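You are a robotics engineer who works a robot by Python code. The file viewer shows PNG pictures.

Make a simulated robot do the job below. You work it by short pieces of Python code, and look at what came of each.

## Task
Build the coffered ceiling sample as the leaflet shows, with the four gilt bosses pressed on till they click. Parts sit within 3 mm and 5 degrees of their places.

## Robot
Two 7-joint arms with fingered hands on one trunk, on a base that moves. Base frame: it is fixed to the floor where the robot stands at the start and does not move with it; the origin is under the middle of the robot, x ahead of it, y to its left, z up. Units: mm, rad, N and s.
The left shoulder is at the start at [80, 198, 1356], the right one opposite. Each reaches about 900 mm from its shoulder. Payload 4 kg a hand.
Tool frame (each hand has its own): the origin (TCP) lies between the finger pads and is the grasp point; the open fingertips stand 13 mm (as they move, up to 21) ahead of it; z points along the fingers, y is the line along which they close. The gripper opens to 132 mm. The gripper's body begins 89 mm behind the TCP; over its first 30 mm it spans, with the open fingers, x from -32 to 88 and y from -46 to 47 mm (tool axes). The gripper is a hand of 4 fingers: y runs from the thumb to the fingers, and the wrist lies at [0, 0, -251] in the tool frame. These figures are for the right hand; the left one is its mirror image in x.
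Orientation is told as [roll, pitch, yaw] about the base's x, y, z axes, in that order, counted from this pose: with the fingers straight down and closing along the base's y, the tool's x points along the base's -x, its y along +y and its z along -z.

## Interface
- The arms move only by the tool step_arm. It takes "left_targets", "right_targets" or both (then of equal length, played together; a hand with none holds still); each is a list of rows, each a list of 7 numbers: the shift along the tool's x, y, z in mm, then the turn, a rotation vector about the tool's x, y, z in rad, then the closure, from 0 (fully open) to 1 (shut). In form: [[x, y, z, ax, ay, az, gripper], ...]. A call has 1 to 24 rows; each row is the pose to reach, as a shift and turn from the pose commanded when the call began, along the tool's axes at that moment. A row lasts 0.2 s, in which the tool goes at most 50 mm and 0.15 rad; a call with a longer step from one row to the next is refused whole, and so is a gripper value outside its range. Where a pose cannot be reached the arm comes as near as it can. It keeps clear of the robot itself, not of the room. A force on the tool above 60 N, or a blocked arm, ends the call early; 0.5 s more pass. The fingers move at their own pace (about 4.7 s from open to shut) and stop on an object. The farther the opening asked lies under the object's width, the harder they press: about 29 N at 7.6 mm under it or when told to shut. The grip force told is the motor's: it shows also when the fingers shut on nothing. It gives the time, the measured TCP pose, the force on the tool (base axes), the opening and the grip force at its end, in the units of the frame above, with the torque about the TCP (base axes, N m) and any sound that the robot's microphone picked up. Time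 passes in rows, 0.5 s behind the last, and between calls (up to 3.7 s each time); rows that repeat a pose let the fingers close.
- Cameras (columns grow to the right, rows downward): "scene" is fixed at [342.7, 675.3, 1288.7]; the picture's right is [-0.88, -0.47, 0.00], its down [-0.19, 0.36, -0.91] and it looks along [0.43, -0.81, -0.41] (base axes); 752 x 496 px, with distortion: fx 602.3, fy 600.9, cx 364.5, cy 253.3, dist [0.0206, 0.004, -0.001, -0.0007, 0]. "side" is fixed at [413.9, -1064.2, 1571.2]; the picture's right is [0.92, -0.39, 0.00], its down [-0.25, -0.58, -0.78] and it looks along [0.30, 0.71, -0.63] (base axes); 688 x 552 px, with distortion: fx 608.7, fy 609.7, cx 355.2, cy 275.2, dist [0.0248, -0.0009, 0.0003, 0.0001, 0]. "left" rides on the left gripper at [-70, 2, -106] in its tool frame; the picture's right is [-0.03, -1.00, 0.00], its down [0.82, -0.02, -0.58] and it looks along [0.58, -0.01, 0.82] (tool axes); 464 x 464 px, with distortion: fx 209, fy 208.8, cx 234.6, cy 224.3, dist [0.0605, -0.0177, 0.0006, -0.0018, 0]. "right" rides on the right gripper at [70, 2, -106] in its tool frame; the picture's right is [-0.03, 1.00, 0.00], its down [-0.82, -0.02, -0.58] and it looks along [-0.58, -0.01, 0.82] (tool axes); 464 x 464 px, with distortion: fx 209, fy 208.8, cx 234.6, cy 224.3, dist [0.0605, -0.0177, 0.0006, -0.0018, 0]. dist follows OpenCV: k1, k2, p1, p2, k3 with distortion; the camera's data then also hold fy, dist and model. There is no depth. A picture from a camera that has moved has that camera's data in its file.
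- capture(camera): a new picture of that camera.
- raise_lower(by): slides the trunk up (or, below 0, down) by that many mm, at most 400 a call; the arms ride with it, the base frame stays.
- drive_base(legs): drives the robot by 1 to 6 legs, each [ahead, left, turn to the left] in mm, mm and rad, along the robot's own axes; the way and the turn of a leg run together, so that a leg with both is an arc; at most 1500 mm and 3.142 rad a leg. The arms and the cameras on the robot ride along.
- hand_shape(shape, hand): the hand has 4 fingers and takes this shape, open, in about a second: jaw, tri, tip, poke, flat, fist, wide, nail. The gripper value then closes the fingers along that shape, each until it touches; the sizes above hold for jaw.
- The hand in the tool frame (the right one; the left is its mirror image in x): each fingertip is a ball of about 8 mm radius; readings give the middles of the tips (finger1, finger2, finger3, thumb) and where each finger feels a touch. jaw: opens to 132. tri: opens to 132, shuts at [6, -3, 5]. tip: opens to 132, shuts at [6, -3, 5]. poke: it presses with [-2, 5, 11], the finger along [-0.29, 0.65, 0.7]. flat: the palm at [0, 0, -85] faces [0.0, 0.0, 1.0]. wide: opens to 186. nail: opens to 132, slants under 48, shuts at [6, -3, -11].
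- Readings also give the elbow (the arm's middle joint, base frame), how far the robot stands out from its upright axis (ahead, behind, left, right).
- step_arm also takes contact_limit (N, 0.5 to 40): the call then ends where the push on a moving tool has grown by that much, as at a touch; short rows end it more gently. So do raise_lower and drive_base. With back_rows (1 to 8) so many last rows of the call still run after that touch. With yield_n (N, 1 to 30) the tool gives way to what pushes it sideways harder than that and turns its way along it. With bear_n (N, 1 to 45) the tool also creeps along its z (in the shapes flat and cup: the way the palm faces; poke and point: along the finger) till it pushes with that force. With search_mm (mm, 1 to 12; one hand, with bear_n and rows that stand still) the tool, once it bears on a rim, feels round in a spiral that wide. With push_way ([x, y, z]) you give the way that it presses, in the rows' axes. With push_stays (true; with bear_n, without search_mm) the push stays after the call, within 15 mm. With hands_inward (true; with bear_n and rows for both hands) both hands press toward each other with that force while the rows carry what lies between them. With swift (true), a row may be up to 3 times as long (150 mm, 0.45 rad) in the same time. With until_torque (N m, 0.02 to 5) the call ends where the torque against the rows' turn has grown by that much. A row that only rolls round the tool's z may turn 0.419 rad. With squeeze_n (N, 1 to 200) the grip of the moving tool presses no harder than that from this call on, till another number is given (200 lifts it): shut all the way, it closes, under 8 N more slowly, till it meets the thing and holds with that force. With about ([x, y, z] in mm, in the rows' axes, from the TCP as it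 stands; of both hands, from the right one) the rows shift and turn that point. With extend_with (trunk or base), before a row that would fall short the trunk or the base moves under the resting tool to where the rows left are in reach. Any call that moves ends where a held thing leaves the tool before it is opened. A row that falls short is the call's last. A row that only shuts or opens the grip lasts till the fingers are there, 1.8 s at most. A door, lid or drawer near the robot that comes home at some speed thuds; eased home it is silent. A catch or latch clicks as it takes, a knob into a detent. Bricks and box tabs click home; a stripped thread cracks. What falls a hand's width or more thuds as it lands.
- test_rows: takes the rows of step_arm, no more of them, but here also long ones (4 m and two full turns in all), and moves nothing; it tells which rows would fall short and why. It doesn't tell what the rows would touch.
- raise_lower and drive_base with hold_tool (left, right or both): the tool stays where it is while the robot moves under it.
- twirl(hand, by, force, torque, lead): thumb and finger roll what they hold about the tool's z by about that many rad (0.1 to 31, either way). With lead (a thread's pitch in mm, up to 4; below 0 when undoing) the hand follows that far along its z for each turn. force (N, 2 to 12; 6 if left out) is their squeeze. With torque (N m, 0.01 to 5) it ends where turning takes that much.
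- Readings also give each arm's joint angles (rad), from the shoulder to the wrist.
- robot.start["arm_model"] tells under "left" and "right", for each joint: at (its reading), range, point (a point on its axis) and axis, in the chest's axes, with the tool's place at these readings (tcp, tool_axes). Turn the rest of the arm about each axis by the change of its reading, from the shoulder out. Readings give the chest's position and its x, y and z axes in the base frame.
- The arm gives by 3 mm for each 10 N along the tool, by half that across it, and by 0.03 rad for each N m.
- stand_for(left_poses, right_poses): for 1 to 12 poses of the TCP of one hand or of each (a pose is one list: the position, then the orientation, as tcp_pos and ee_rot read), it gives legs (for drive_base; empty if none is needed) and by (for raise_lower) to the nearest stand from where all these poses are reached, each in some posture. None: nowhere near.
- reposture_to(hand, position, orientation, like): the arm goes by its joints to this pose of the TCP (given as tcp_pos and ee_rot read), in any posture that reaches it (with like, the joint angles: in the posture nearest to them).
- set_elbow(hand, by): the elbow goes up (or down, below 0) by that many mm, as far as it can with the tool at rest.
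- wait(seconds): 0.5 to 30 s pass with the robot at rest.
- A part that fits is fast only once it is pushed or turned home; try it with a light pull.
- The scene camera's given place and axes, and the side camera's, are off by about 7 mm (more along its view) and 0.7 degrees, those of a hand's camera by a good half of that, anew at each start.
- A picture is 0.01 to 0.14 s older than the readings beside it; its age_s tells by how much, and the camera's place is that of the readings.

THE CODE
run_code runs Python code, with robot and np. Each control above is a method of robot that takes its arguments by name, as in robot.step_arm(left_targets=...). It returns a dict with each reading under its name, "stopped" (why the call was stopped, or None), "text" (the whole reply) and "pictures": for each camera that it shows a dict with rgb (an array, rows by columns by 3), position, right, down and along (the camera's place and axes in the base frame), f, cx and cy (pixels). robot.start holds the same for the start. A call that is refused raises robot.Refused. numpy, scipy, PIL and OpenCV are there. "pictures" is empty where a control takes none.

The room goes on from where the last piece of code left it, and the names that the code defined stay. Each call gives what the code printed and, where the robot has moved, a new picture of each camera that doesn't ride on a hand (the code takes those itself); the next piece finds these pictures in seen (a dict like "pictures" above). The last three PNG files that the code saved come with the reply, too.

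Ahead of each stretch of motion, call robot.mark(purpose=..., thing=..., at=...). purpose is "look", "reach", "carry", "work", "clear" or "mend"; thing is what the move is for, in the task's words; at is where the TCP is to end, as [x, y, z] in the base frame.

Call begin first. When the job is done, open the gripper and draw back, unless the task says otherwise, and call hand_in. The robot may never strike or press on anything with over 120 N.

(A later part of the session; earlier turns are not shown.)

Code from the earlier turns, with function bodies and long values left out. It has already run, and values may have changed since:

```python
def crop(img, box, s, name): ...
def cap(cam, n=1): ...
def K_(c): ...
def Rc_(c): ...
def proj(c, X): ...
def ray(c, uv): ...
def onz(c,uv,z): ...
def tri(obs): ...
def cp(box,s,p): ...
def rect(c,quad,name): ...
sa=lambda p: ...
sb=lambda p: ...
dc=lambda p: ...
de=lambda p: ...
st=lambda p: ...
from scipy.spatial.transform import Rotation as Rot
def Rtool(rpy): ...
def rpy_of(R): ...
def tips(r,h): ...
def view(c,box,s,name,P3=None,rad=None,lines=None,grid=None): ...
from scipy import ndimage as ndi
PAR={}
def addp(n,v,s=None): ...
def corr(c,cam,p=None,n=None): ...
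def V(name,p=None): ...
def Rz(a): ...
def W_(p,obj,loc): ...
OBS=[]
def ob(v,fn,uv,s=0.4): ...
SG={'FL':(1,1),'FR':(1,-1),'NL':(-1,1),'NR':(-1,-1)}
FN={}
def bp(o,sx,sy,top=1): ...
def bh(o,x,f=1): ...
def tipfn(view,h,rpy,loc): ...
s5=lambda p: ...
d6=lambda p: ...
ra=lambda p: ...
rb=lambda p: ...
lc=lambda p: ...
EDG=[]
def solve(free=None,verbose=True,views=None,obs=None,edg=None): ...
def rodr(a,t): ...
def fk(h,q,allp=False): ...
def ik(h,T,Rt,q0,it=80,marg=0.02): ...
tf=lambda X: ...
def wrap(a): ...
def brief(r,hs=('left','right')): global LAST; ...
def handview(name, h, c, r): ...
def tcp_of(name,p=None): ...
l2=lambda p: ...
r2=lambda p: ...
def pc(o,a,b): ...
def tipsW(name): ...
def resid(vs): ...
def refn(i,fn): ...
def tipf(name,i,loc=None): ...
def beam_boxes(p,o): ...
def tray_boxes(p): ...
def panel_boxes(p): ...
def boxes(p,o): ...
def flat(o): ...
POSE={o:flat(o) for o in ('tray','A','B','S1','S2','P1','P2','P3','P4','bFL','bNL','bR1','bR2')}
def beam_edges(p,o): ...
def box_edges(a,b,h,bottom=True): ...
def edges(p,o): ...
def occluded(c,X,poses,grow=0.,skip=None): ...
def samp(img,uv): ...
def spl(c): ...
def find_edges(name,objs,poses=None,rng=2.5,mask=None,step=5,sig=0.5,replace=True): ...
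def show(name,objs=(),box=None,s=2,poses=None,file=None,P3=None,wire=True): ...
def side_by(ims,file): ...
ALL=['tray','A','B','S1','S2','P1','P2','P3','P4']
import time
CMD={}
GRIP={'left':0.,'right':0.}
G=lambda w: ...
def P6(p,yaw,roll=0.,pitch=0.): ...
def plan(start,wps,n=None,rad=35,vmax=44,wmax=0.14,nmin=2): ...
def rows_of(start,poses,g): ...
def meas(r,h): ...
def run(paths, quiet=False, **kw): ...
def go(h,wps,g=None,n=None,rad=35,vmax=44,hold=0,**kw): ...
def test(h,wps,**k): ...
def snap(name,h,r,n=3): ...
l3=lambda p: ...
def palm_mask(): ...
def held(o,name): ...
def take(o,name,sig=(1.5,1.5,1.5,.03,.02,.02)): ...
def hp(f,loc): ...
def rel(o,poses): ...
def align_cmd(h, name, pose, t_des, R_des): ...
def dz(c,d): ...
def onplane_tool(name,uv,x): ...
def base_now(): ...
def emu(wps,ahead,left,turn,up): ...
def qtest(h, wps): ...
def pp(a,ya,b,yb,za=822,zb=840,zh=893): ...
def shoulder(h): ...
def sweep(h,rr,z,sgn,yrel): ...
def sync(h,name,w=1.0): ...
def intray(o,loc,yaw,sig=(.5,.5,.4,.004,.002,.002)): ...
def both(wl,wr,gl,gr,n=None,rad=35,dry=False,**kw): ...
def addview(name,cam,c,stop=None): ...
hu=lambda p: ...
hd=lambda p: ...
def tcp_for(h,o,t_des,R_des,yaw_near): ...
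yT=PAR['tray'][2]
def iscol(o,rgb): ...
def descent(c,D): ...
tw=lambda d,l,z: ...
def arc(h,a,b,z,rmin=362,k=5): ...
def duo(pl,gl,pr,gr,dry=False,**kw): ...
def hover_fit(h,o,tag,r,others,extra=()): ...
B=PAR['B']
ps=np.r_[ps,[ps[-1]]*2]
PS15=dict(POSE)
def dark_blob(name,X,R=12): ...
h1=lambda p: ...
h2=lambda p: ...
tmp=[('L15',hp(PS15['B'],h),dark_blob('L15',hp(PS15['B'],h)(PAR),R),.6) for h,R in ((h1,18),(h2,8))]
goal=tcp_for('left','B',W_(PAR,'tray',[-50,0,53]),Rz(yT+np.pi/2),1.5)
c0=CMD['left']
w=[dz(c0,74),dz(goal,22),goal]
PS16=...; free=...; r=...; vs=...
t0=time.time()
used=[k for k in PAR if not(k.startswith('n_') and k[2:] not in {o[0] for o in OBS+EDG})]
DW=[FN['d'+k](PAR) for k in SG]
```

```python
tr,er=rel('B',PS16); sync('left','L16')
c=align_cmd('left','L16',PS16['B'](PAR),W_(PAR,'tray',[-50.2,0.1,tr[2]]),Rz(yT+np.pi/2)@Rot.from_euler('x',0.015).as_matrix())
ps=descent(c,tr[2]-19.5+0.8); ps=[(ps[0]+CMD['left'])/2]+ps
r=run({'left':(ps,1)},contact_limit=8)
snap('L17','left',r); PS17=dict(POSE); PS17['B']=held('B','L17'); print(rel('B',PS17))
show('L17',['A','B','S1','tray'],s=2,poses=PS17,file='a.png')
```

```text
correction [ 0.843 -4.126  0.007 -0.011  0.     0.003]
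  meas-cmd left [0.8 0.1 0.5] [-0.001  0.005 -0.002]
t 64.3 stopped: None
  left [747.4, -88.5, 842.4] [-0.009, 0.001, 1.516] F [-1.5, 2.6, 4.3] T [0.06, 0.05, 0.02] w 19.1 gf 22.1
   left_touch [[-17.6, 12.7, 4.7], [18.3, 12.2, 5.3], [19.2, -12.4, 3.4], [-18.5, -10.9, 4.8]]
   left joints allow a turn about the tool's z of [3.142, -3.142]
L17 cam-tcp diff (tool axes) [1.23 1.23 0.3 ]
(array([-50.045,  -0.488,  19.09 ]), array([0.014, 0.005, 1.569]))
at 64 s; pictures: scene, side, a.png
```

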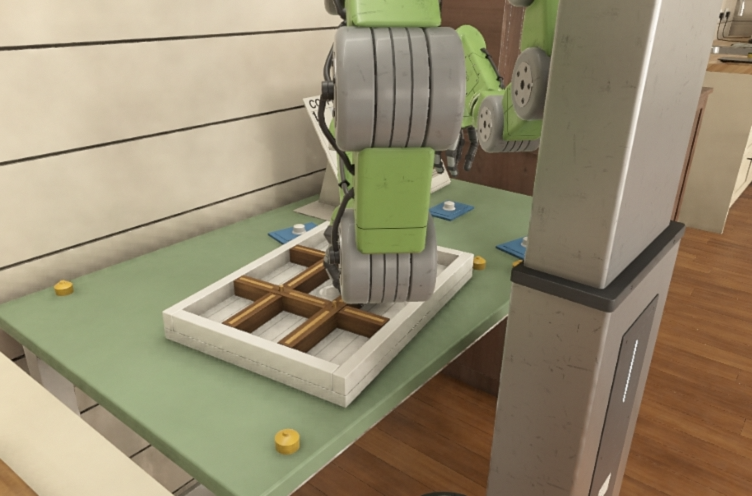

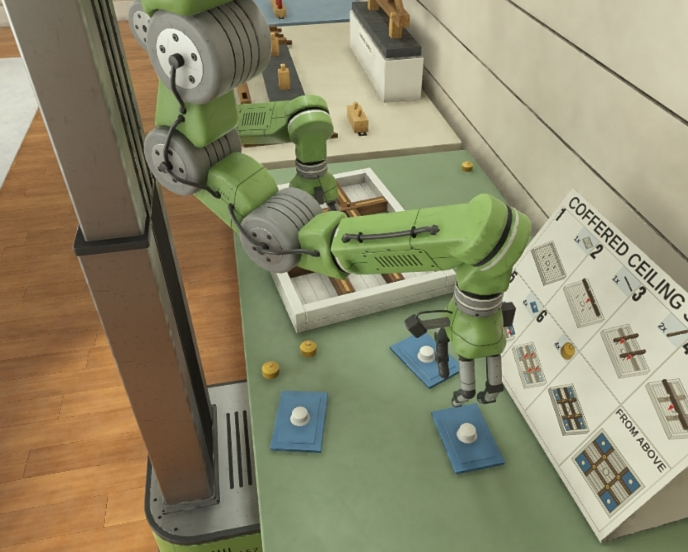

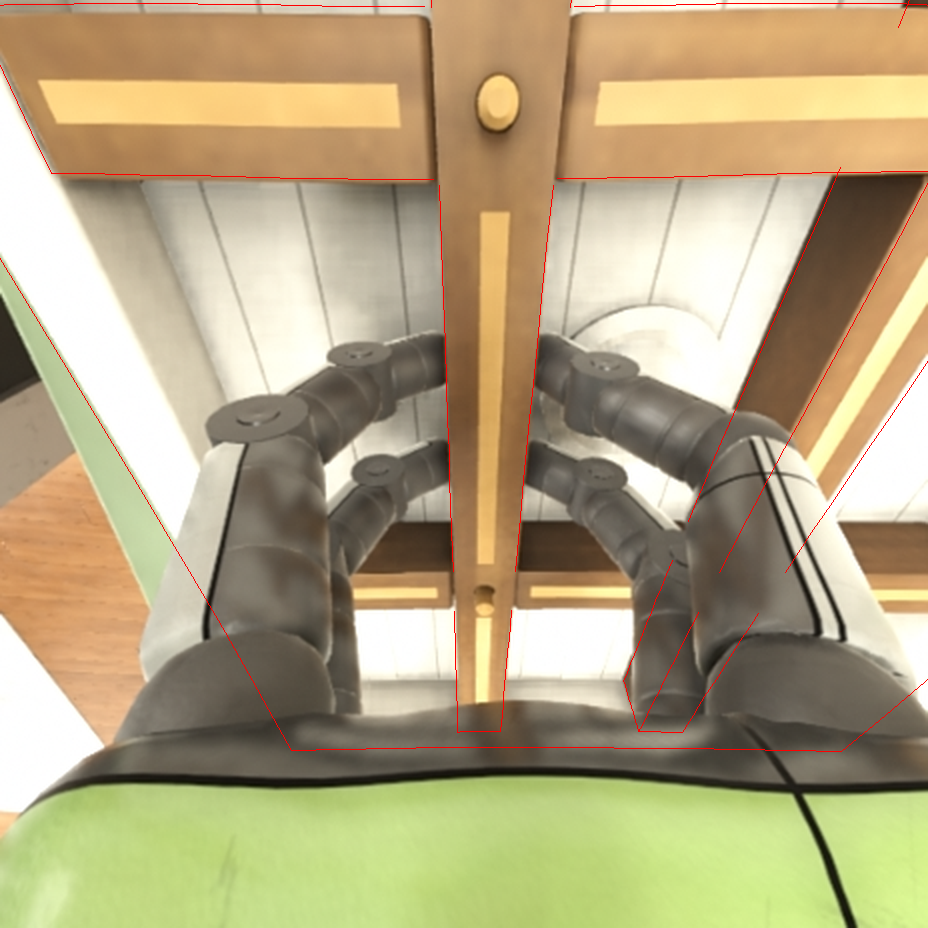

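```python
intray('B',(-50,0),np.pi/2)
l0=CMD['left']; P4=PAR['P4']; wl=[P6([l0[0],l0[1],900],l0[5]),P6([900,-200,915],2.3)]
if test('left',wl,rad=16)['text'].startswith('every'):
    robot.mark(purpose='clear',thing='long beam with the notches down',at=[900,-200,915])
    r=run({'left':(np.r_[[l0],plan(l0,wl,rad=16)],G(37))})
    snap('L18','left',r)
    robot.mark(purpose='reach',thing='blue panel',at=[float(PAR['P3'][0]),float(PAR['P3'][1]),821])
    r=robot.hand_shape(shape='tri',hand='right'); brief(r,['right']); print(r['right_fingertips']); GRIP['right']=0.
    snap('R18','right',r); addview('D18','side',cap('side',3)); addview('S18','scene',cap('scene',3))
    side_by([show('L18',ALL),show('R18',ALL)],'a.png')
    side_by([show('D18',[],(390,270,540,470),s=5),show('S18',[],(410,70,510,200),s=7)],'b.png')
```

```text
left 9 every row is in reach
left fingertips at the last pose, as now bent (base frame): [[877.0, -198.0, 909.0], [901.0, -225.0, 909.0], [926.0, -203.0, 910.0], [901.0, -176.0, 909.0]]
  meas-cmd left [ 1.9 -0.5 -1.9] [0.001 0.    0.   ]
t 69.2 stopped: None
  left [901.9, -200.5, 913.1] [0.001, 0.0, 2.3] F [0.2, 0.0, 0.0] T [0.02, 0.02, 0.0] w 36.5 gf 0.1
   left joints allow a turn about the tool's z of [3.665, -2.618]
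L18 cam-tcp diff (tool axes) [-1.41  0.28 -0.1 ]
t 70.0 stopped: None
  right [782.8, -601.3, 914.6] [0.002, 0.005, -0.177] F [0.9, 0.6, 0.3] T [-0.02, 0.01, -0.01] w 123.8 gf 0.2
[[18.5, 73.4, 5.7], [-17.5, 72.8, 5.3], [-17.3, -73.2, 5.2], [17.7, -74.1, 5.3]]
R18 cam-tcp diff (tool axes) [-0.43 -0.32  0.55]
at 70 s; pictures: scene, side, a.png, b.png
```

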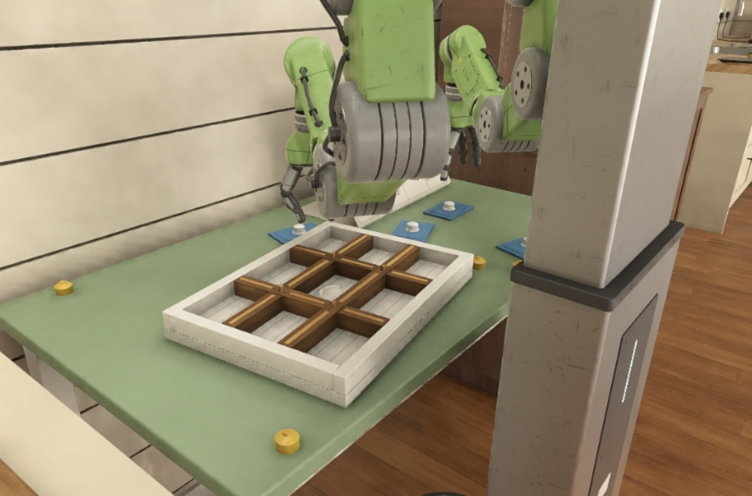

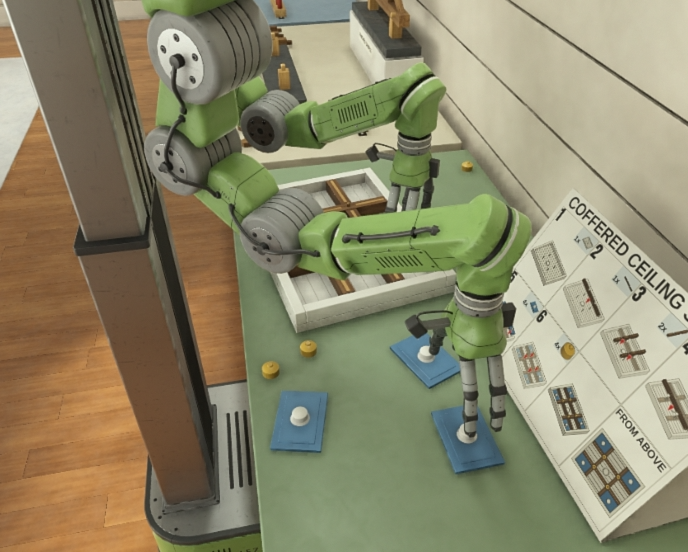

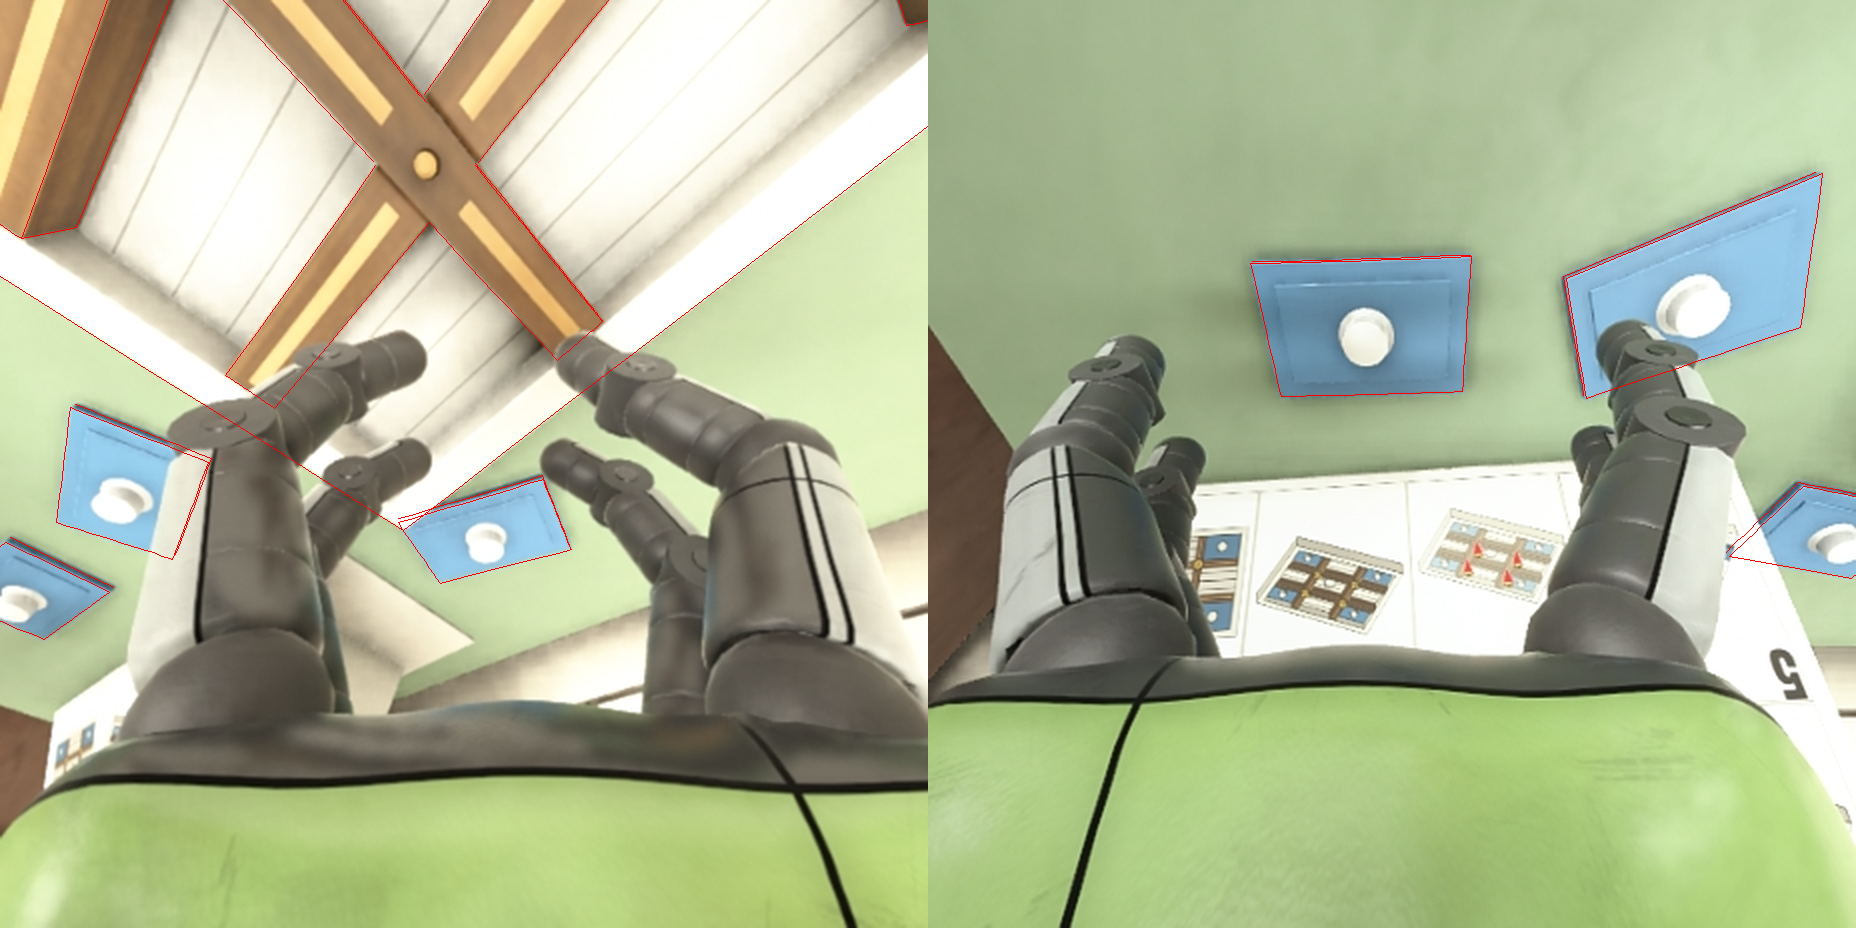

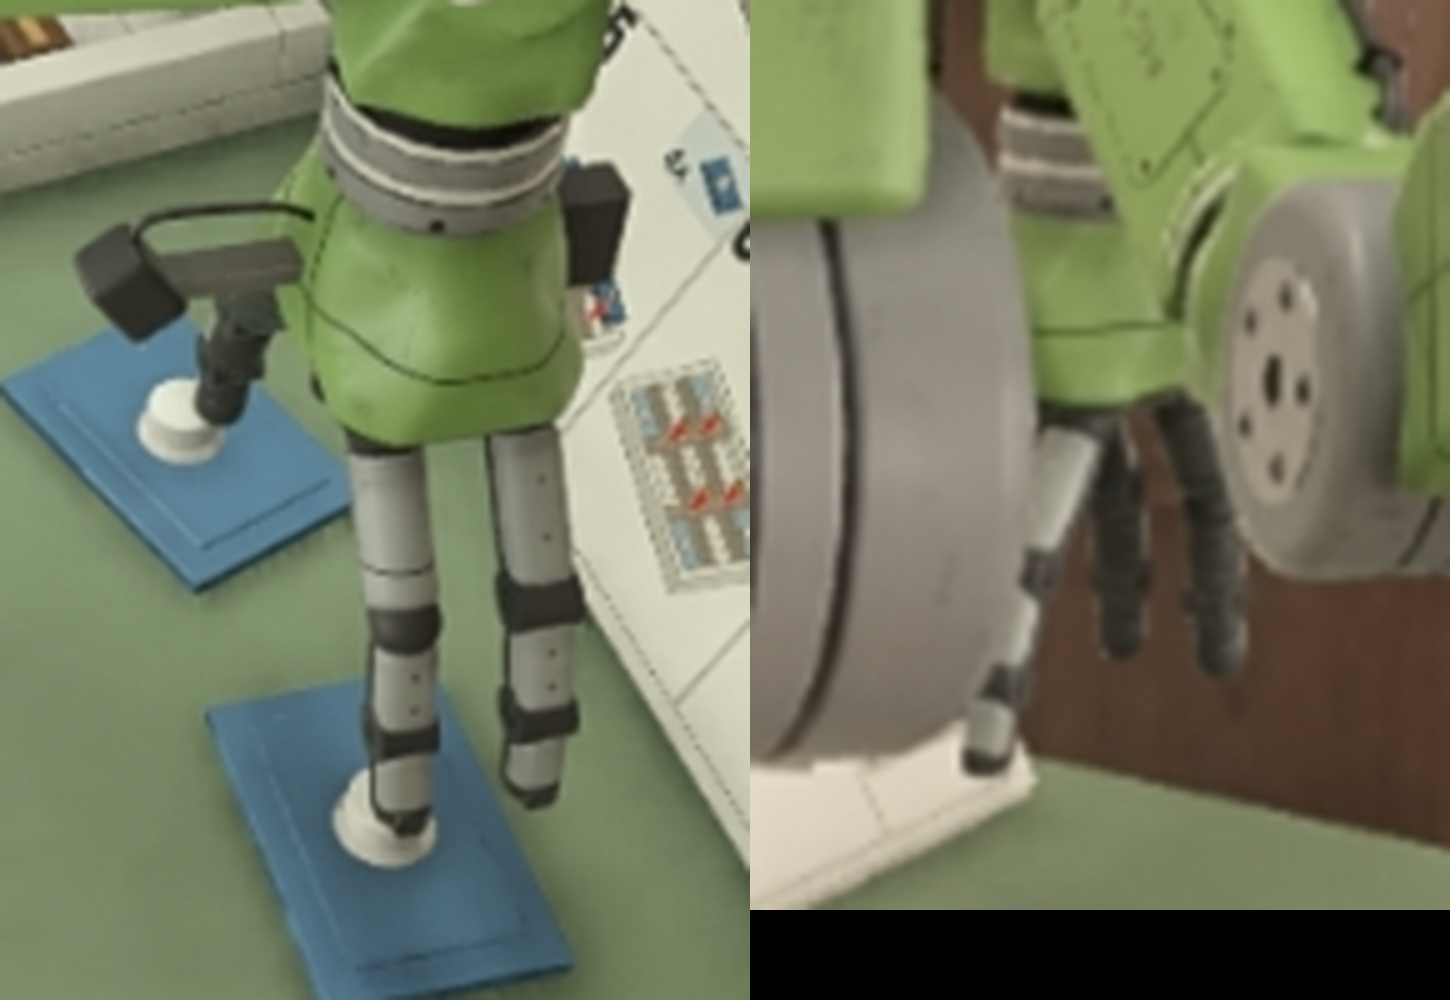

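```python
for v in ('L18','R18'): find_edges(v,ALL,mask=palm_mask(),rng=3)
EDG[:]=[e for e in EDG if not(e[0] in('R18','R13') and e[1].obj in('P4','B'))]
_=solve(['n_L18','n_R18','i_B'],views=['L18','R18']); sync('left','L18',.8); sync('right','R18',.8)
P3=PAR['P3']; y3=P3[2]-np.pi/2
def at_grasp(p,yaw,z,off): 
    return P6(np.r_[p[:2],z]-Rtool([0,0,yaw])@np.r_[off,0],yaw)
r=go('right',[at_grasp(P3,y3,852,[6,-3])],g=G(40),n=14)
print(r['right_fingertips'])
snap('R19','right',r); addview('D19','side',cap('side',3))
show('R19',ALL,s=3,file='a.png'); show('D19',[],(390,290,540,490),s=5,file='b.png')
```

```text
n_L18 [-0.07  -0.568  0.239  1.029  0.047  1.655] +- [0.207 0.146 0.174 0.67  1.056 0.48 ]
n_R18 [ 0.072 -0.316 -0.83   1.476 -0.012  2.676] +- [0.398 0.419 0.314 1.455 1.668 1.137]
i_B [ 0.134 -0.093 -0.     0.    -0.     0.   ] +- [0.379 0.447 0.4   0.004 0.002 0.002]
L18 rms px 0.42; R18 rms px 0.33; 
  meas-cmd right [-0.8 -0.3  1.8] [0.    0.001 0.002]
t 73.3 stopped: None
  right [798.6, -614.4, 853.8] [0.0, 0.001, -0.177] F [1.4, -0.4, 1.1] T [-0.02, -0.02, 0.0] w 40.9 gf 0.1
   right joints allow a turn about the tool's z of [3.316, -3.142]
[[18.0, 28.0, 4.9], [-17.2, 27.8, 4.6], [-17.4, -28.3, 4.4], [17.9, -28.4, 4.6]]
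R19 cam-tcp diff (tool axes) [-0.61 -0.27 -0.33]
at 73 s; pictures: scene, side, a.png, b.png
```

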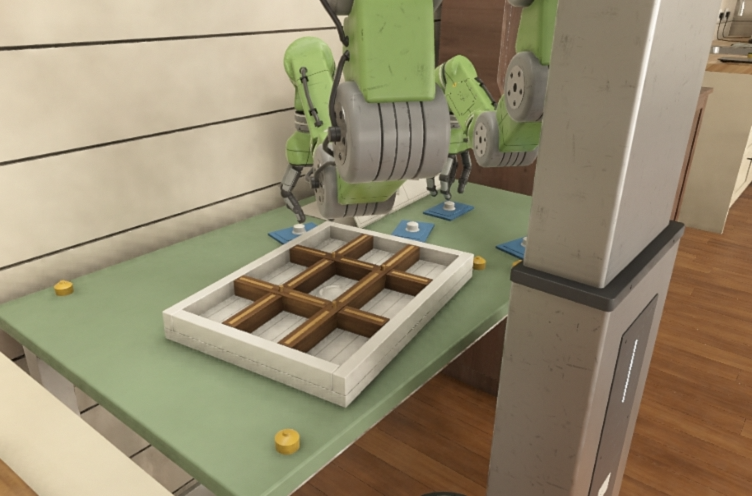

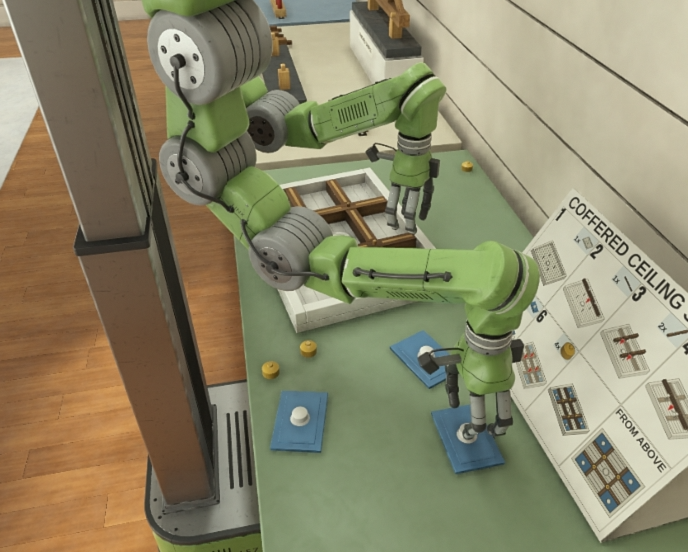

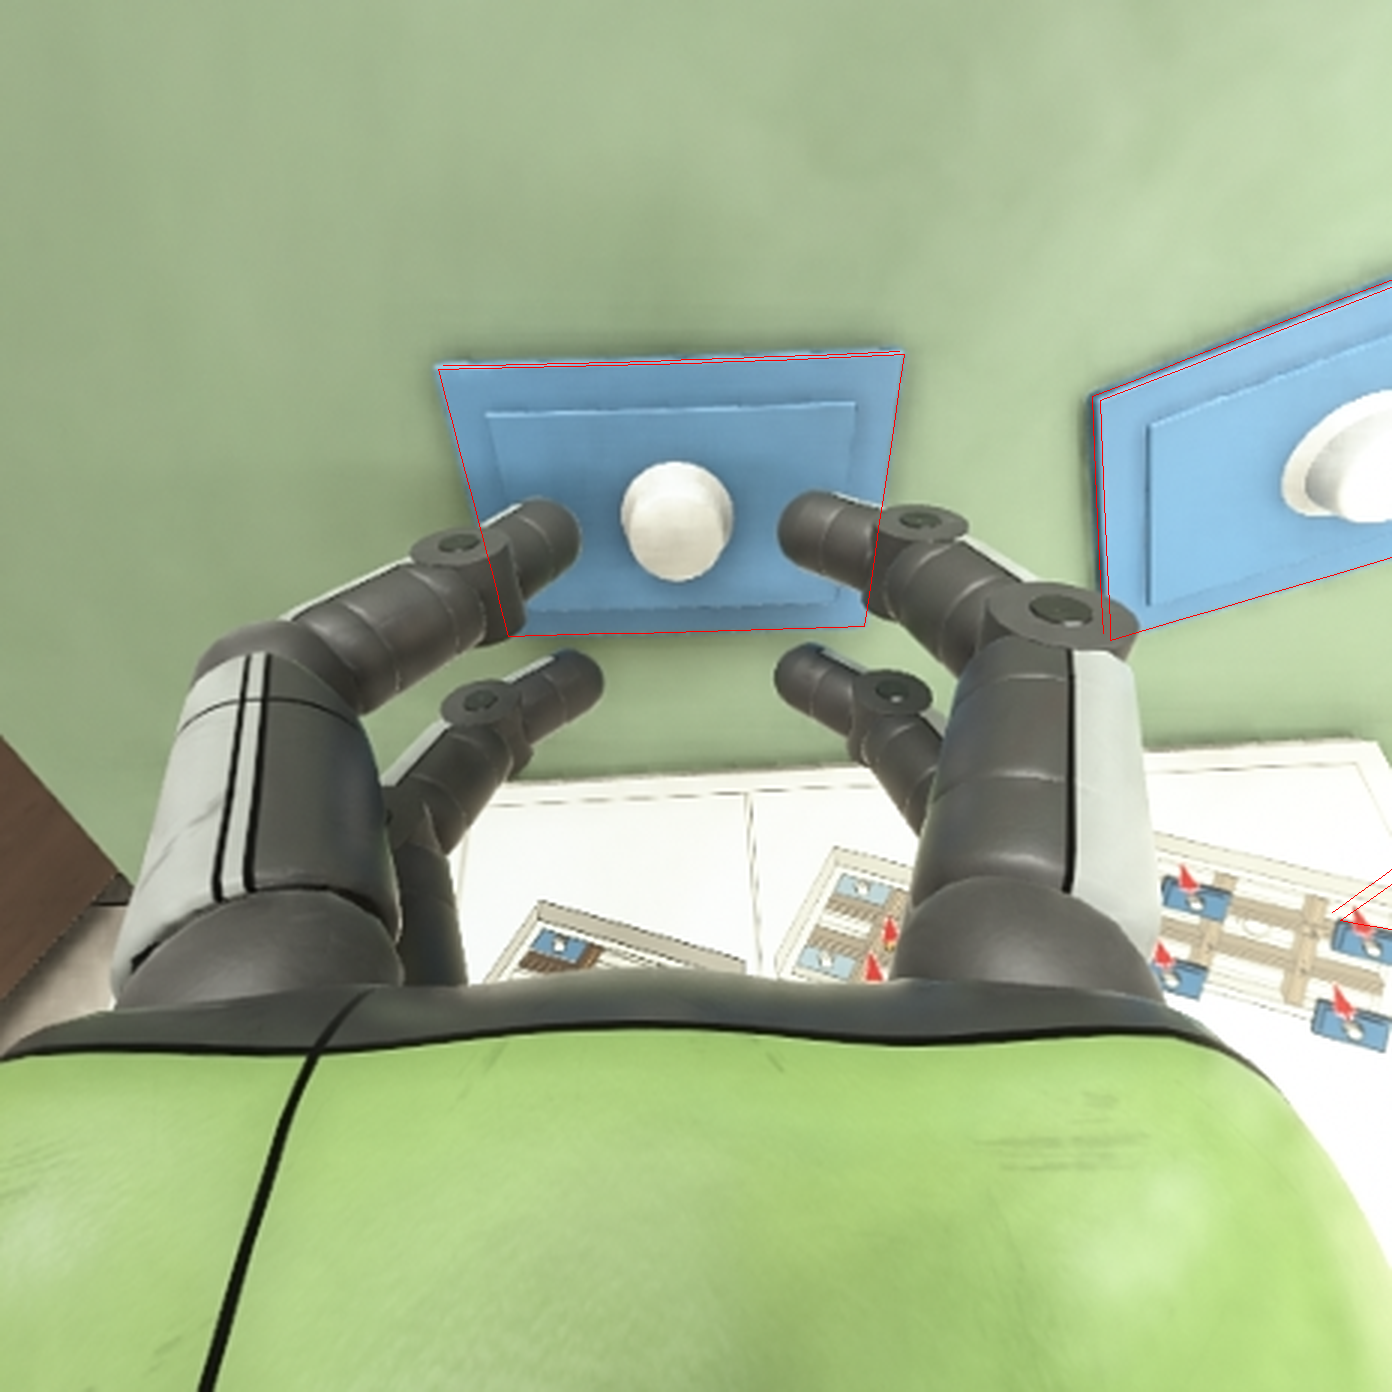

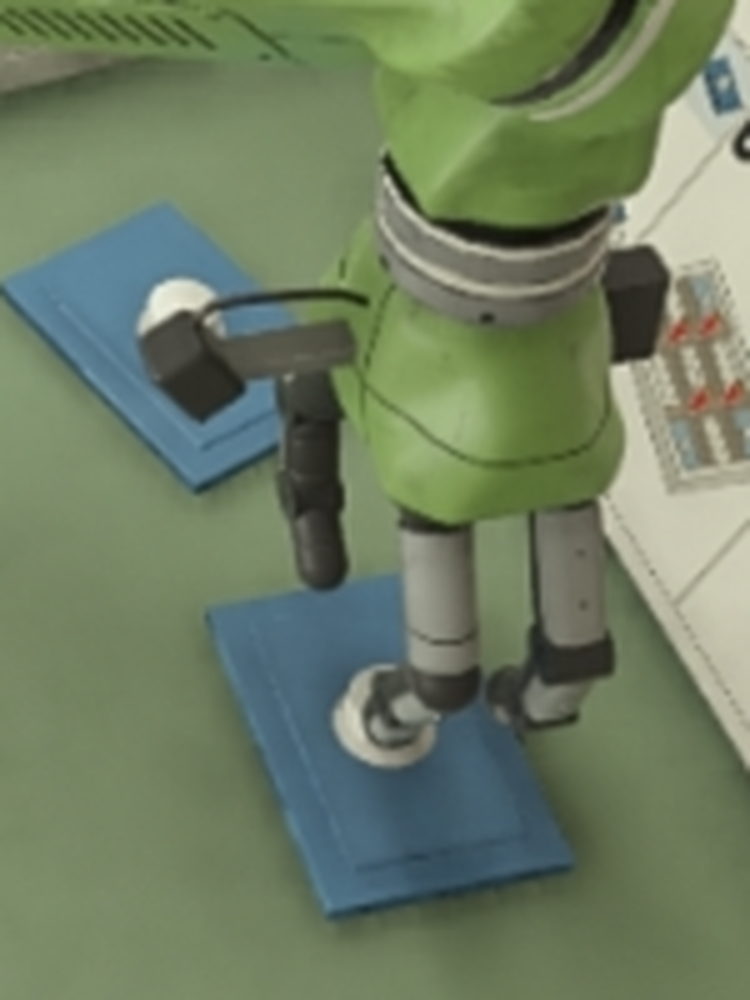

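```python
find_edges('R19',['P2','P3'],mask=palm_mask(),rng=3); _=solve(['n_R19','P3'],views=['R19','R18','R13','R7','D0','S0'])
def circ(t,R,rad,z,n=24): a=np.linspace(0,2*np.pi,n+1); return t+np.c_[rad*np.cos(a),rad*np.sin(a),0*a+z]@R.T
def zoom(name,pose,prof,half,s):
    c=V(name); t,R=pose; u=proj(c,t+R@[0,0,10])[0].round().astype(int)
    return view(c,(u[0]-half,u[1]-half,u[0]+half,u[1]+half),s,'/tmp/_v.jpg',lines=[circ(t,R,*q) for q in prof])
KP=[(15,5.5),(12,18)]; BP=[(15,0),(15,13),(4,19.5)]
side_by([zoom('R19',POSE['P3'](PAR),KP,30,8),zoom('L18',POSE['P4'](PAR),KP,20,12),zoom('S0',POSE['P1'](PAR),KP,15,16),zoom('L9',POSE['P4'](PAR),KP,20,12)],'a.png')
side_by([zoom('S0',POSE['bNL'](PAR),BP,20,12),zoom('S0',POSE['bR2'](PAR),BP,15,16),zoom('D0',POSE['bR2'](PAR),BP,15,16),zoom('S0',POSE['bFL'](PAR),BP,15,16)],'b.png')
```

```text
n_R19 [ 0.876  0.418 -1.241 -0.621  0.751 -0.07 ] +- [0.343 0.341 0.273 1.561 1.842 1.414]
P3 [ 792.926 -616.051    1.393] +- [0.085 0.065 0.002]
D0 rms px 0.41; R13 rms px 0.34; R18 rms px 0.32; R19 rms px 0.36; R7 rms px 0.45; S0 rms px 0.63;
at 73 s; pictures: a.png, b.png
```

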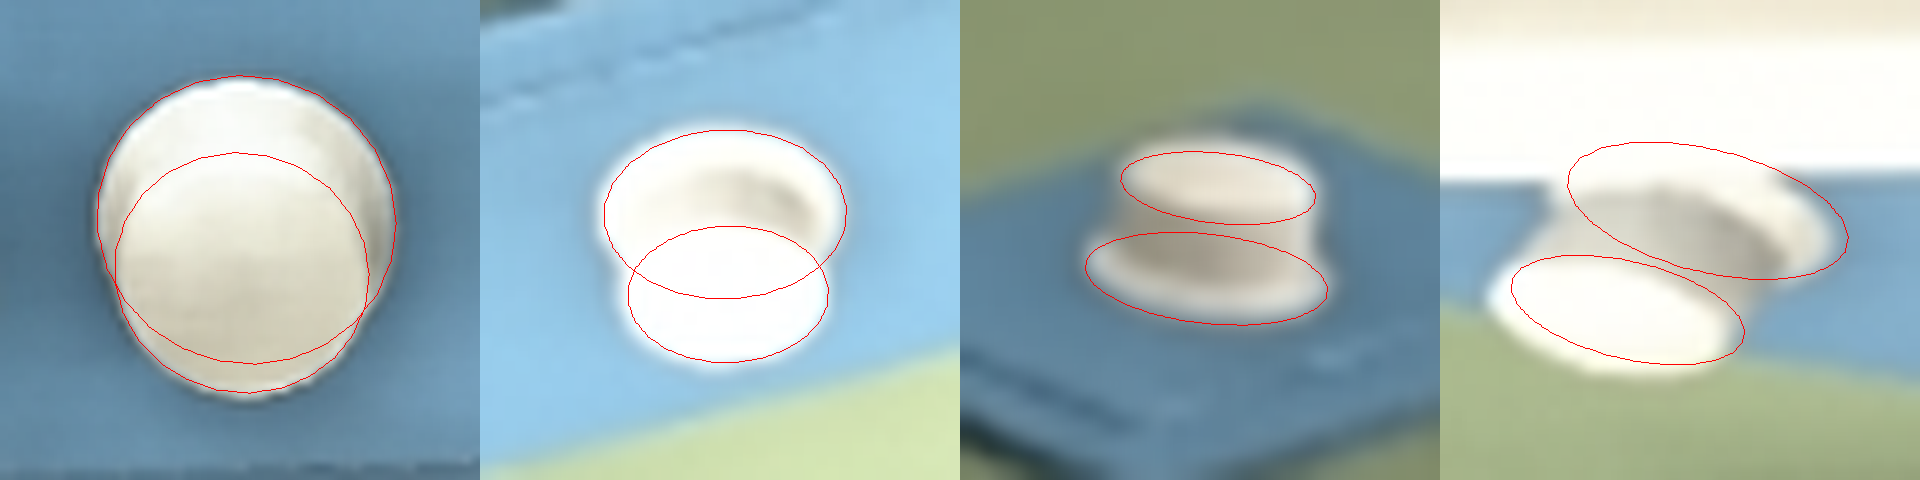

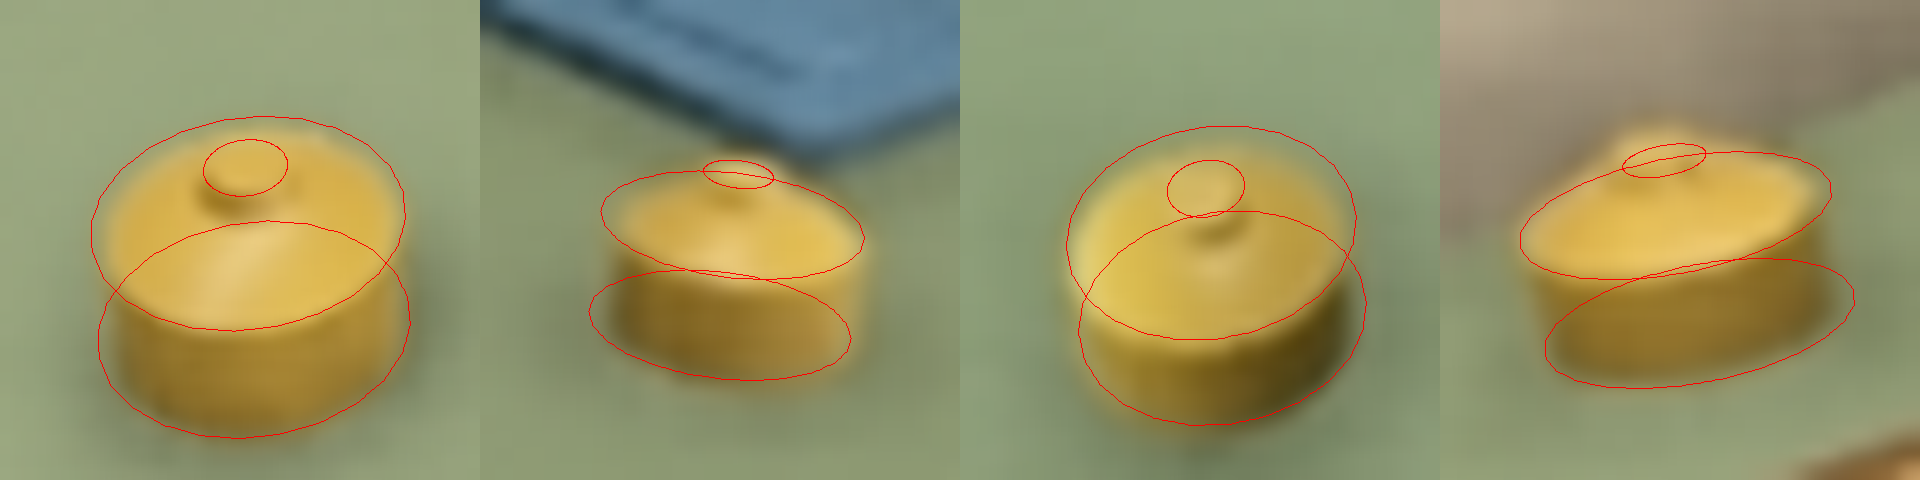

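```python
P3=PAR['P3']; y3=P3[2]-np.pi/2; sync('right','R19',.85)
ps=plan(CMD['right'],[P6([P3[0],P3[1],838],y3),P6([P3[0],P3[1],822],y3)],n=5,rad=8); ps=np.r_[ps,[ps[-1]]*2]
r=run({'right':(ps,[G(32),G(26),G(22),G(18),G(16),1,1])},squeeze_n=16)
print(r['right_fingertips'])
snap('R20','right',r); show('R20',['P3','P2'],s=3,file='a.png')
```

```text
meas-cmd right [-0.   1.2  1.6] [0.    0.001 0.001]
t 76.8 stopped: None
  right [792.9, -614.9, 823.6] [0.0, 0.001, -0.177] F [-0.1, -0.1, -0.3] T [0.02, 0.02, 0.02] w 0.0 gf 14.5
   left_mean force [-0.15, -0.19, 0.11]
   right_mean force [0.24, 0.06, -0.04]
   right joints allow a turn about the tool's z of [3.142, -3.142]
[[17.9, 4.9, 4.4], [-17.9, 4.6, 5.1], [-18.7, -5.3, 6.2], [19.1, -4.9, 4.8]]
R20 cam-tcp diff (tool axes) [ 0.07 -1.    0.97]
at 77 s; pictures: scene, side, a.png
```

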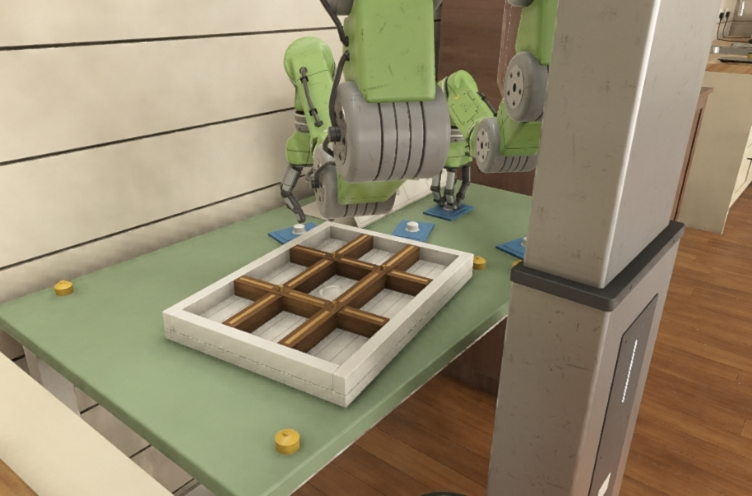

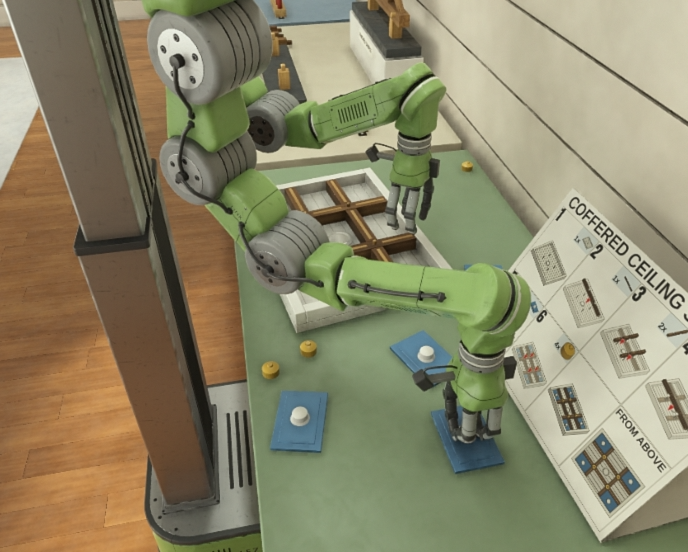

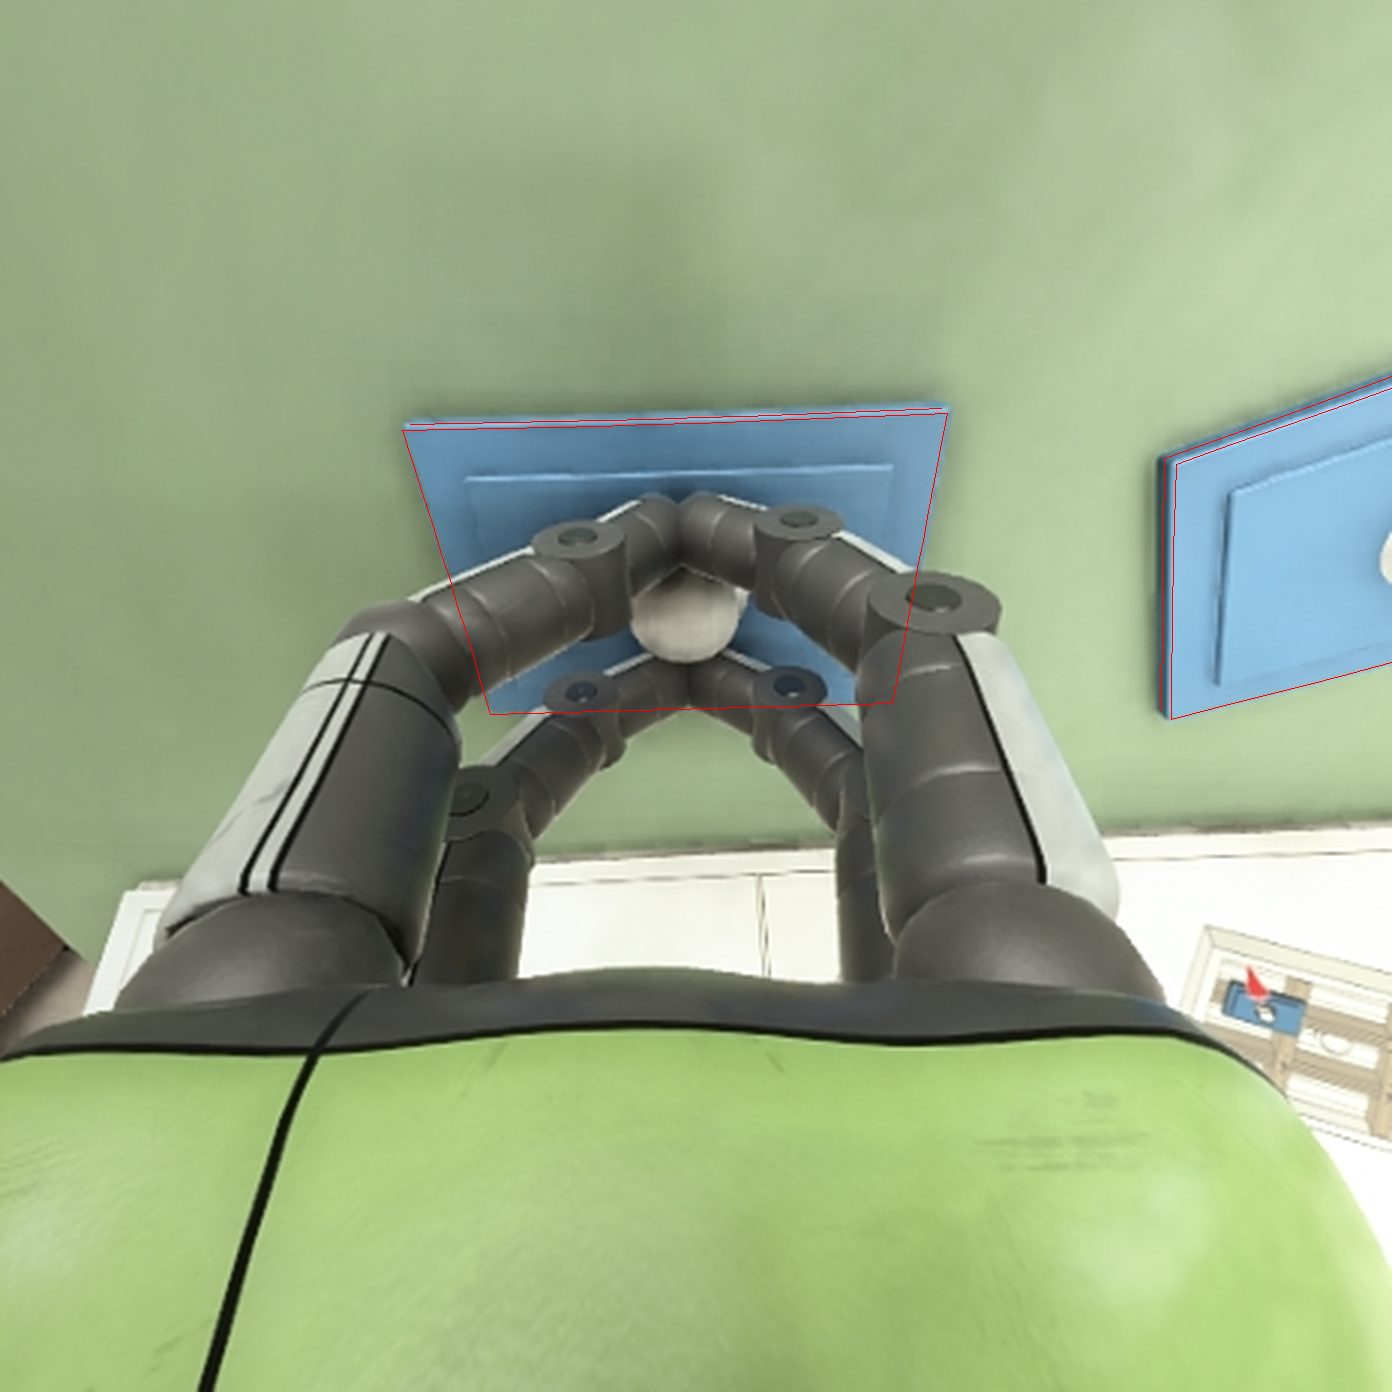

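```python
print(r['text'])
find_edges('R20',['P2','P3'],mask=palm_mask(),rng=3); _=solve(['n_R20'],views=['R20'])
t,Rt=tcp_of('R20'); print('panel origin in tool',(POSE['P3'](PAR)[0]-t)@Rt)
addview('D20','side',cap('side',6)); addview('S20','scene',cap('scene',6))
pz=POSE['P3'](PAR)
a=zoom('R20',pz,[(12,18.5)],45,9)
b=view(V('D20'),(435,395,505,465),11,'/tmp/_v.jpg',P3=tipsW('R20'),rad=8); c_=view(V('S20'),(425,180,475,230),16,'/tmp/_v.jpg',P3=tipsW('R20'),rad=8)
side_by([a,b],'a.png'); c_.save('b.png')
```

```text
time_s: 76.8
left_tcp_pos: [902.0, -200.4, 913.1]
left_ee_rot: [0.001, 0.0, 2.3]
left_wrist_force: [-0.3, 1.2, 0.6]
left_mean force: [-0.15, -0.19, 0.11]
left_wrist_torque: [0.0, -0.04, 0.01]
left_gripper_width: 36.5
left_gripper_force: 0.0
left_shape: jaw
left_fingertips: [[-18.0, 25.9, 5.1], [16.9, 26.2, 4.8], [17.5, -25.7, 6.2], [-18.8, -25.9, 4.7]]
left_joint angles: [-0.62, -0.232, 1.012, 1.258, 1.929, 2.772, 0.333]
left_elbow: [701.3, 8.7, 1058.9]
right_tcp_pos: [792.9, -614.9, 823.6]
right_ee_rot: [0.0, 0.001, -0.177]
right_wrist_force: [-0.1, -0.1, -0.3]
right_mean force: [0.24, 0.06, -0.04]
right_wrist_torque: [0.02, 0.02, 0.02]
right_gripper_width: 0.0
right_gripper_force: 14.5
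right_shape: tri
right_fingertips: [[17.9, 4.9, 4.4], [-17.9, 4.6, 5.1], [-18.7, -5.3, 6.2], [19.1, -4.9, 4.8]]
right_joint angles: [0.723, -0.216, 0.826, 1.21, 2.307, 2.286, -0.003]
right_elbow: [606.2, -372.3, 1037.4]
right joints allow a turn about the tool's z of: [3.142, -3.142]
trunk travel left (down, up): [-727.0, 113.0]
robot x, y, heading: [513.1, -94.9, -0.196]
stands out: [463.0, 275.0, 300.0, 514.0]
chest position: [515.2, -92.2, 1317.5]
chest axes: [[0.9806, -0.196, -0.0015], [0.196, 0.9806, 0.0012], [0.0013, -0.0014, 1.0]]
n_R20 [ 0.54  -0.419 -0.761 -0.409 -0.35   0.316] +- [0.27  0.289 0.239 1.513 1.757 1.558]
R20 rms px 0.42; 
panel origin in tool [ 0.372 -0.288 20.719]
at 77 s; pictures: a.png, b.png
```

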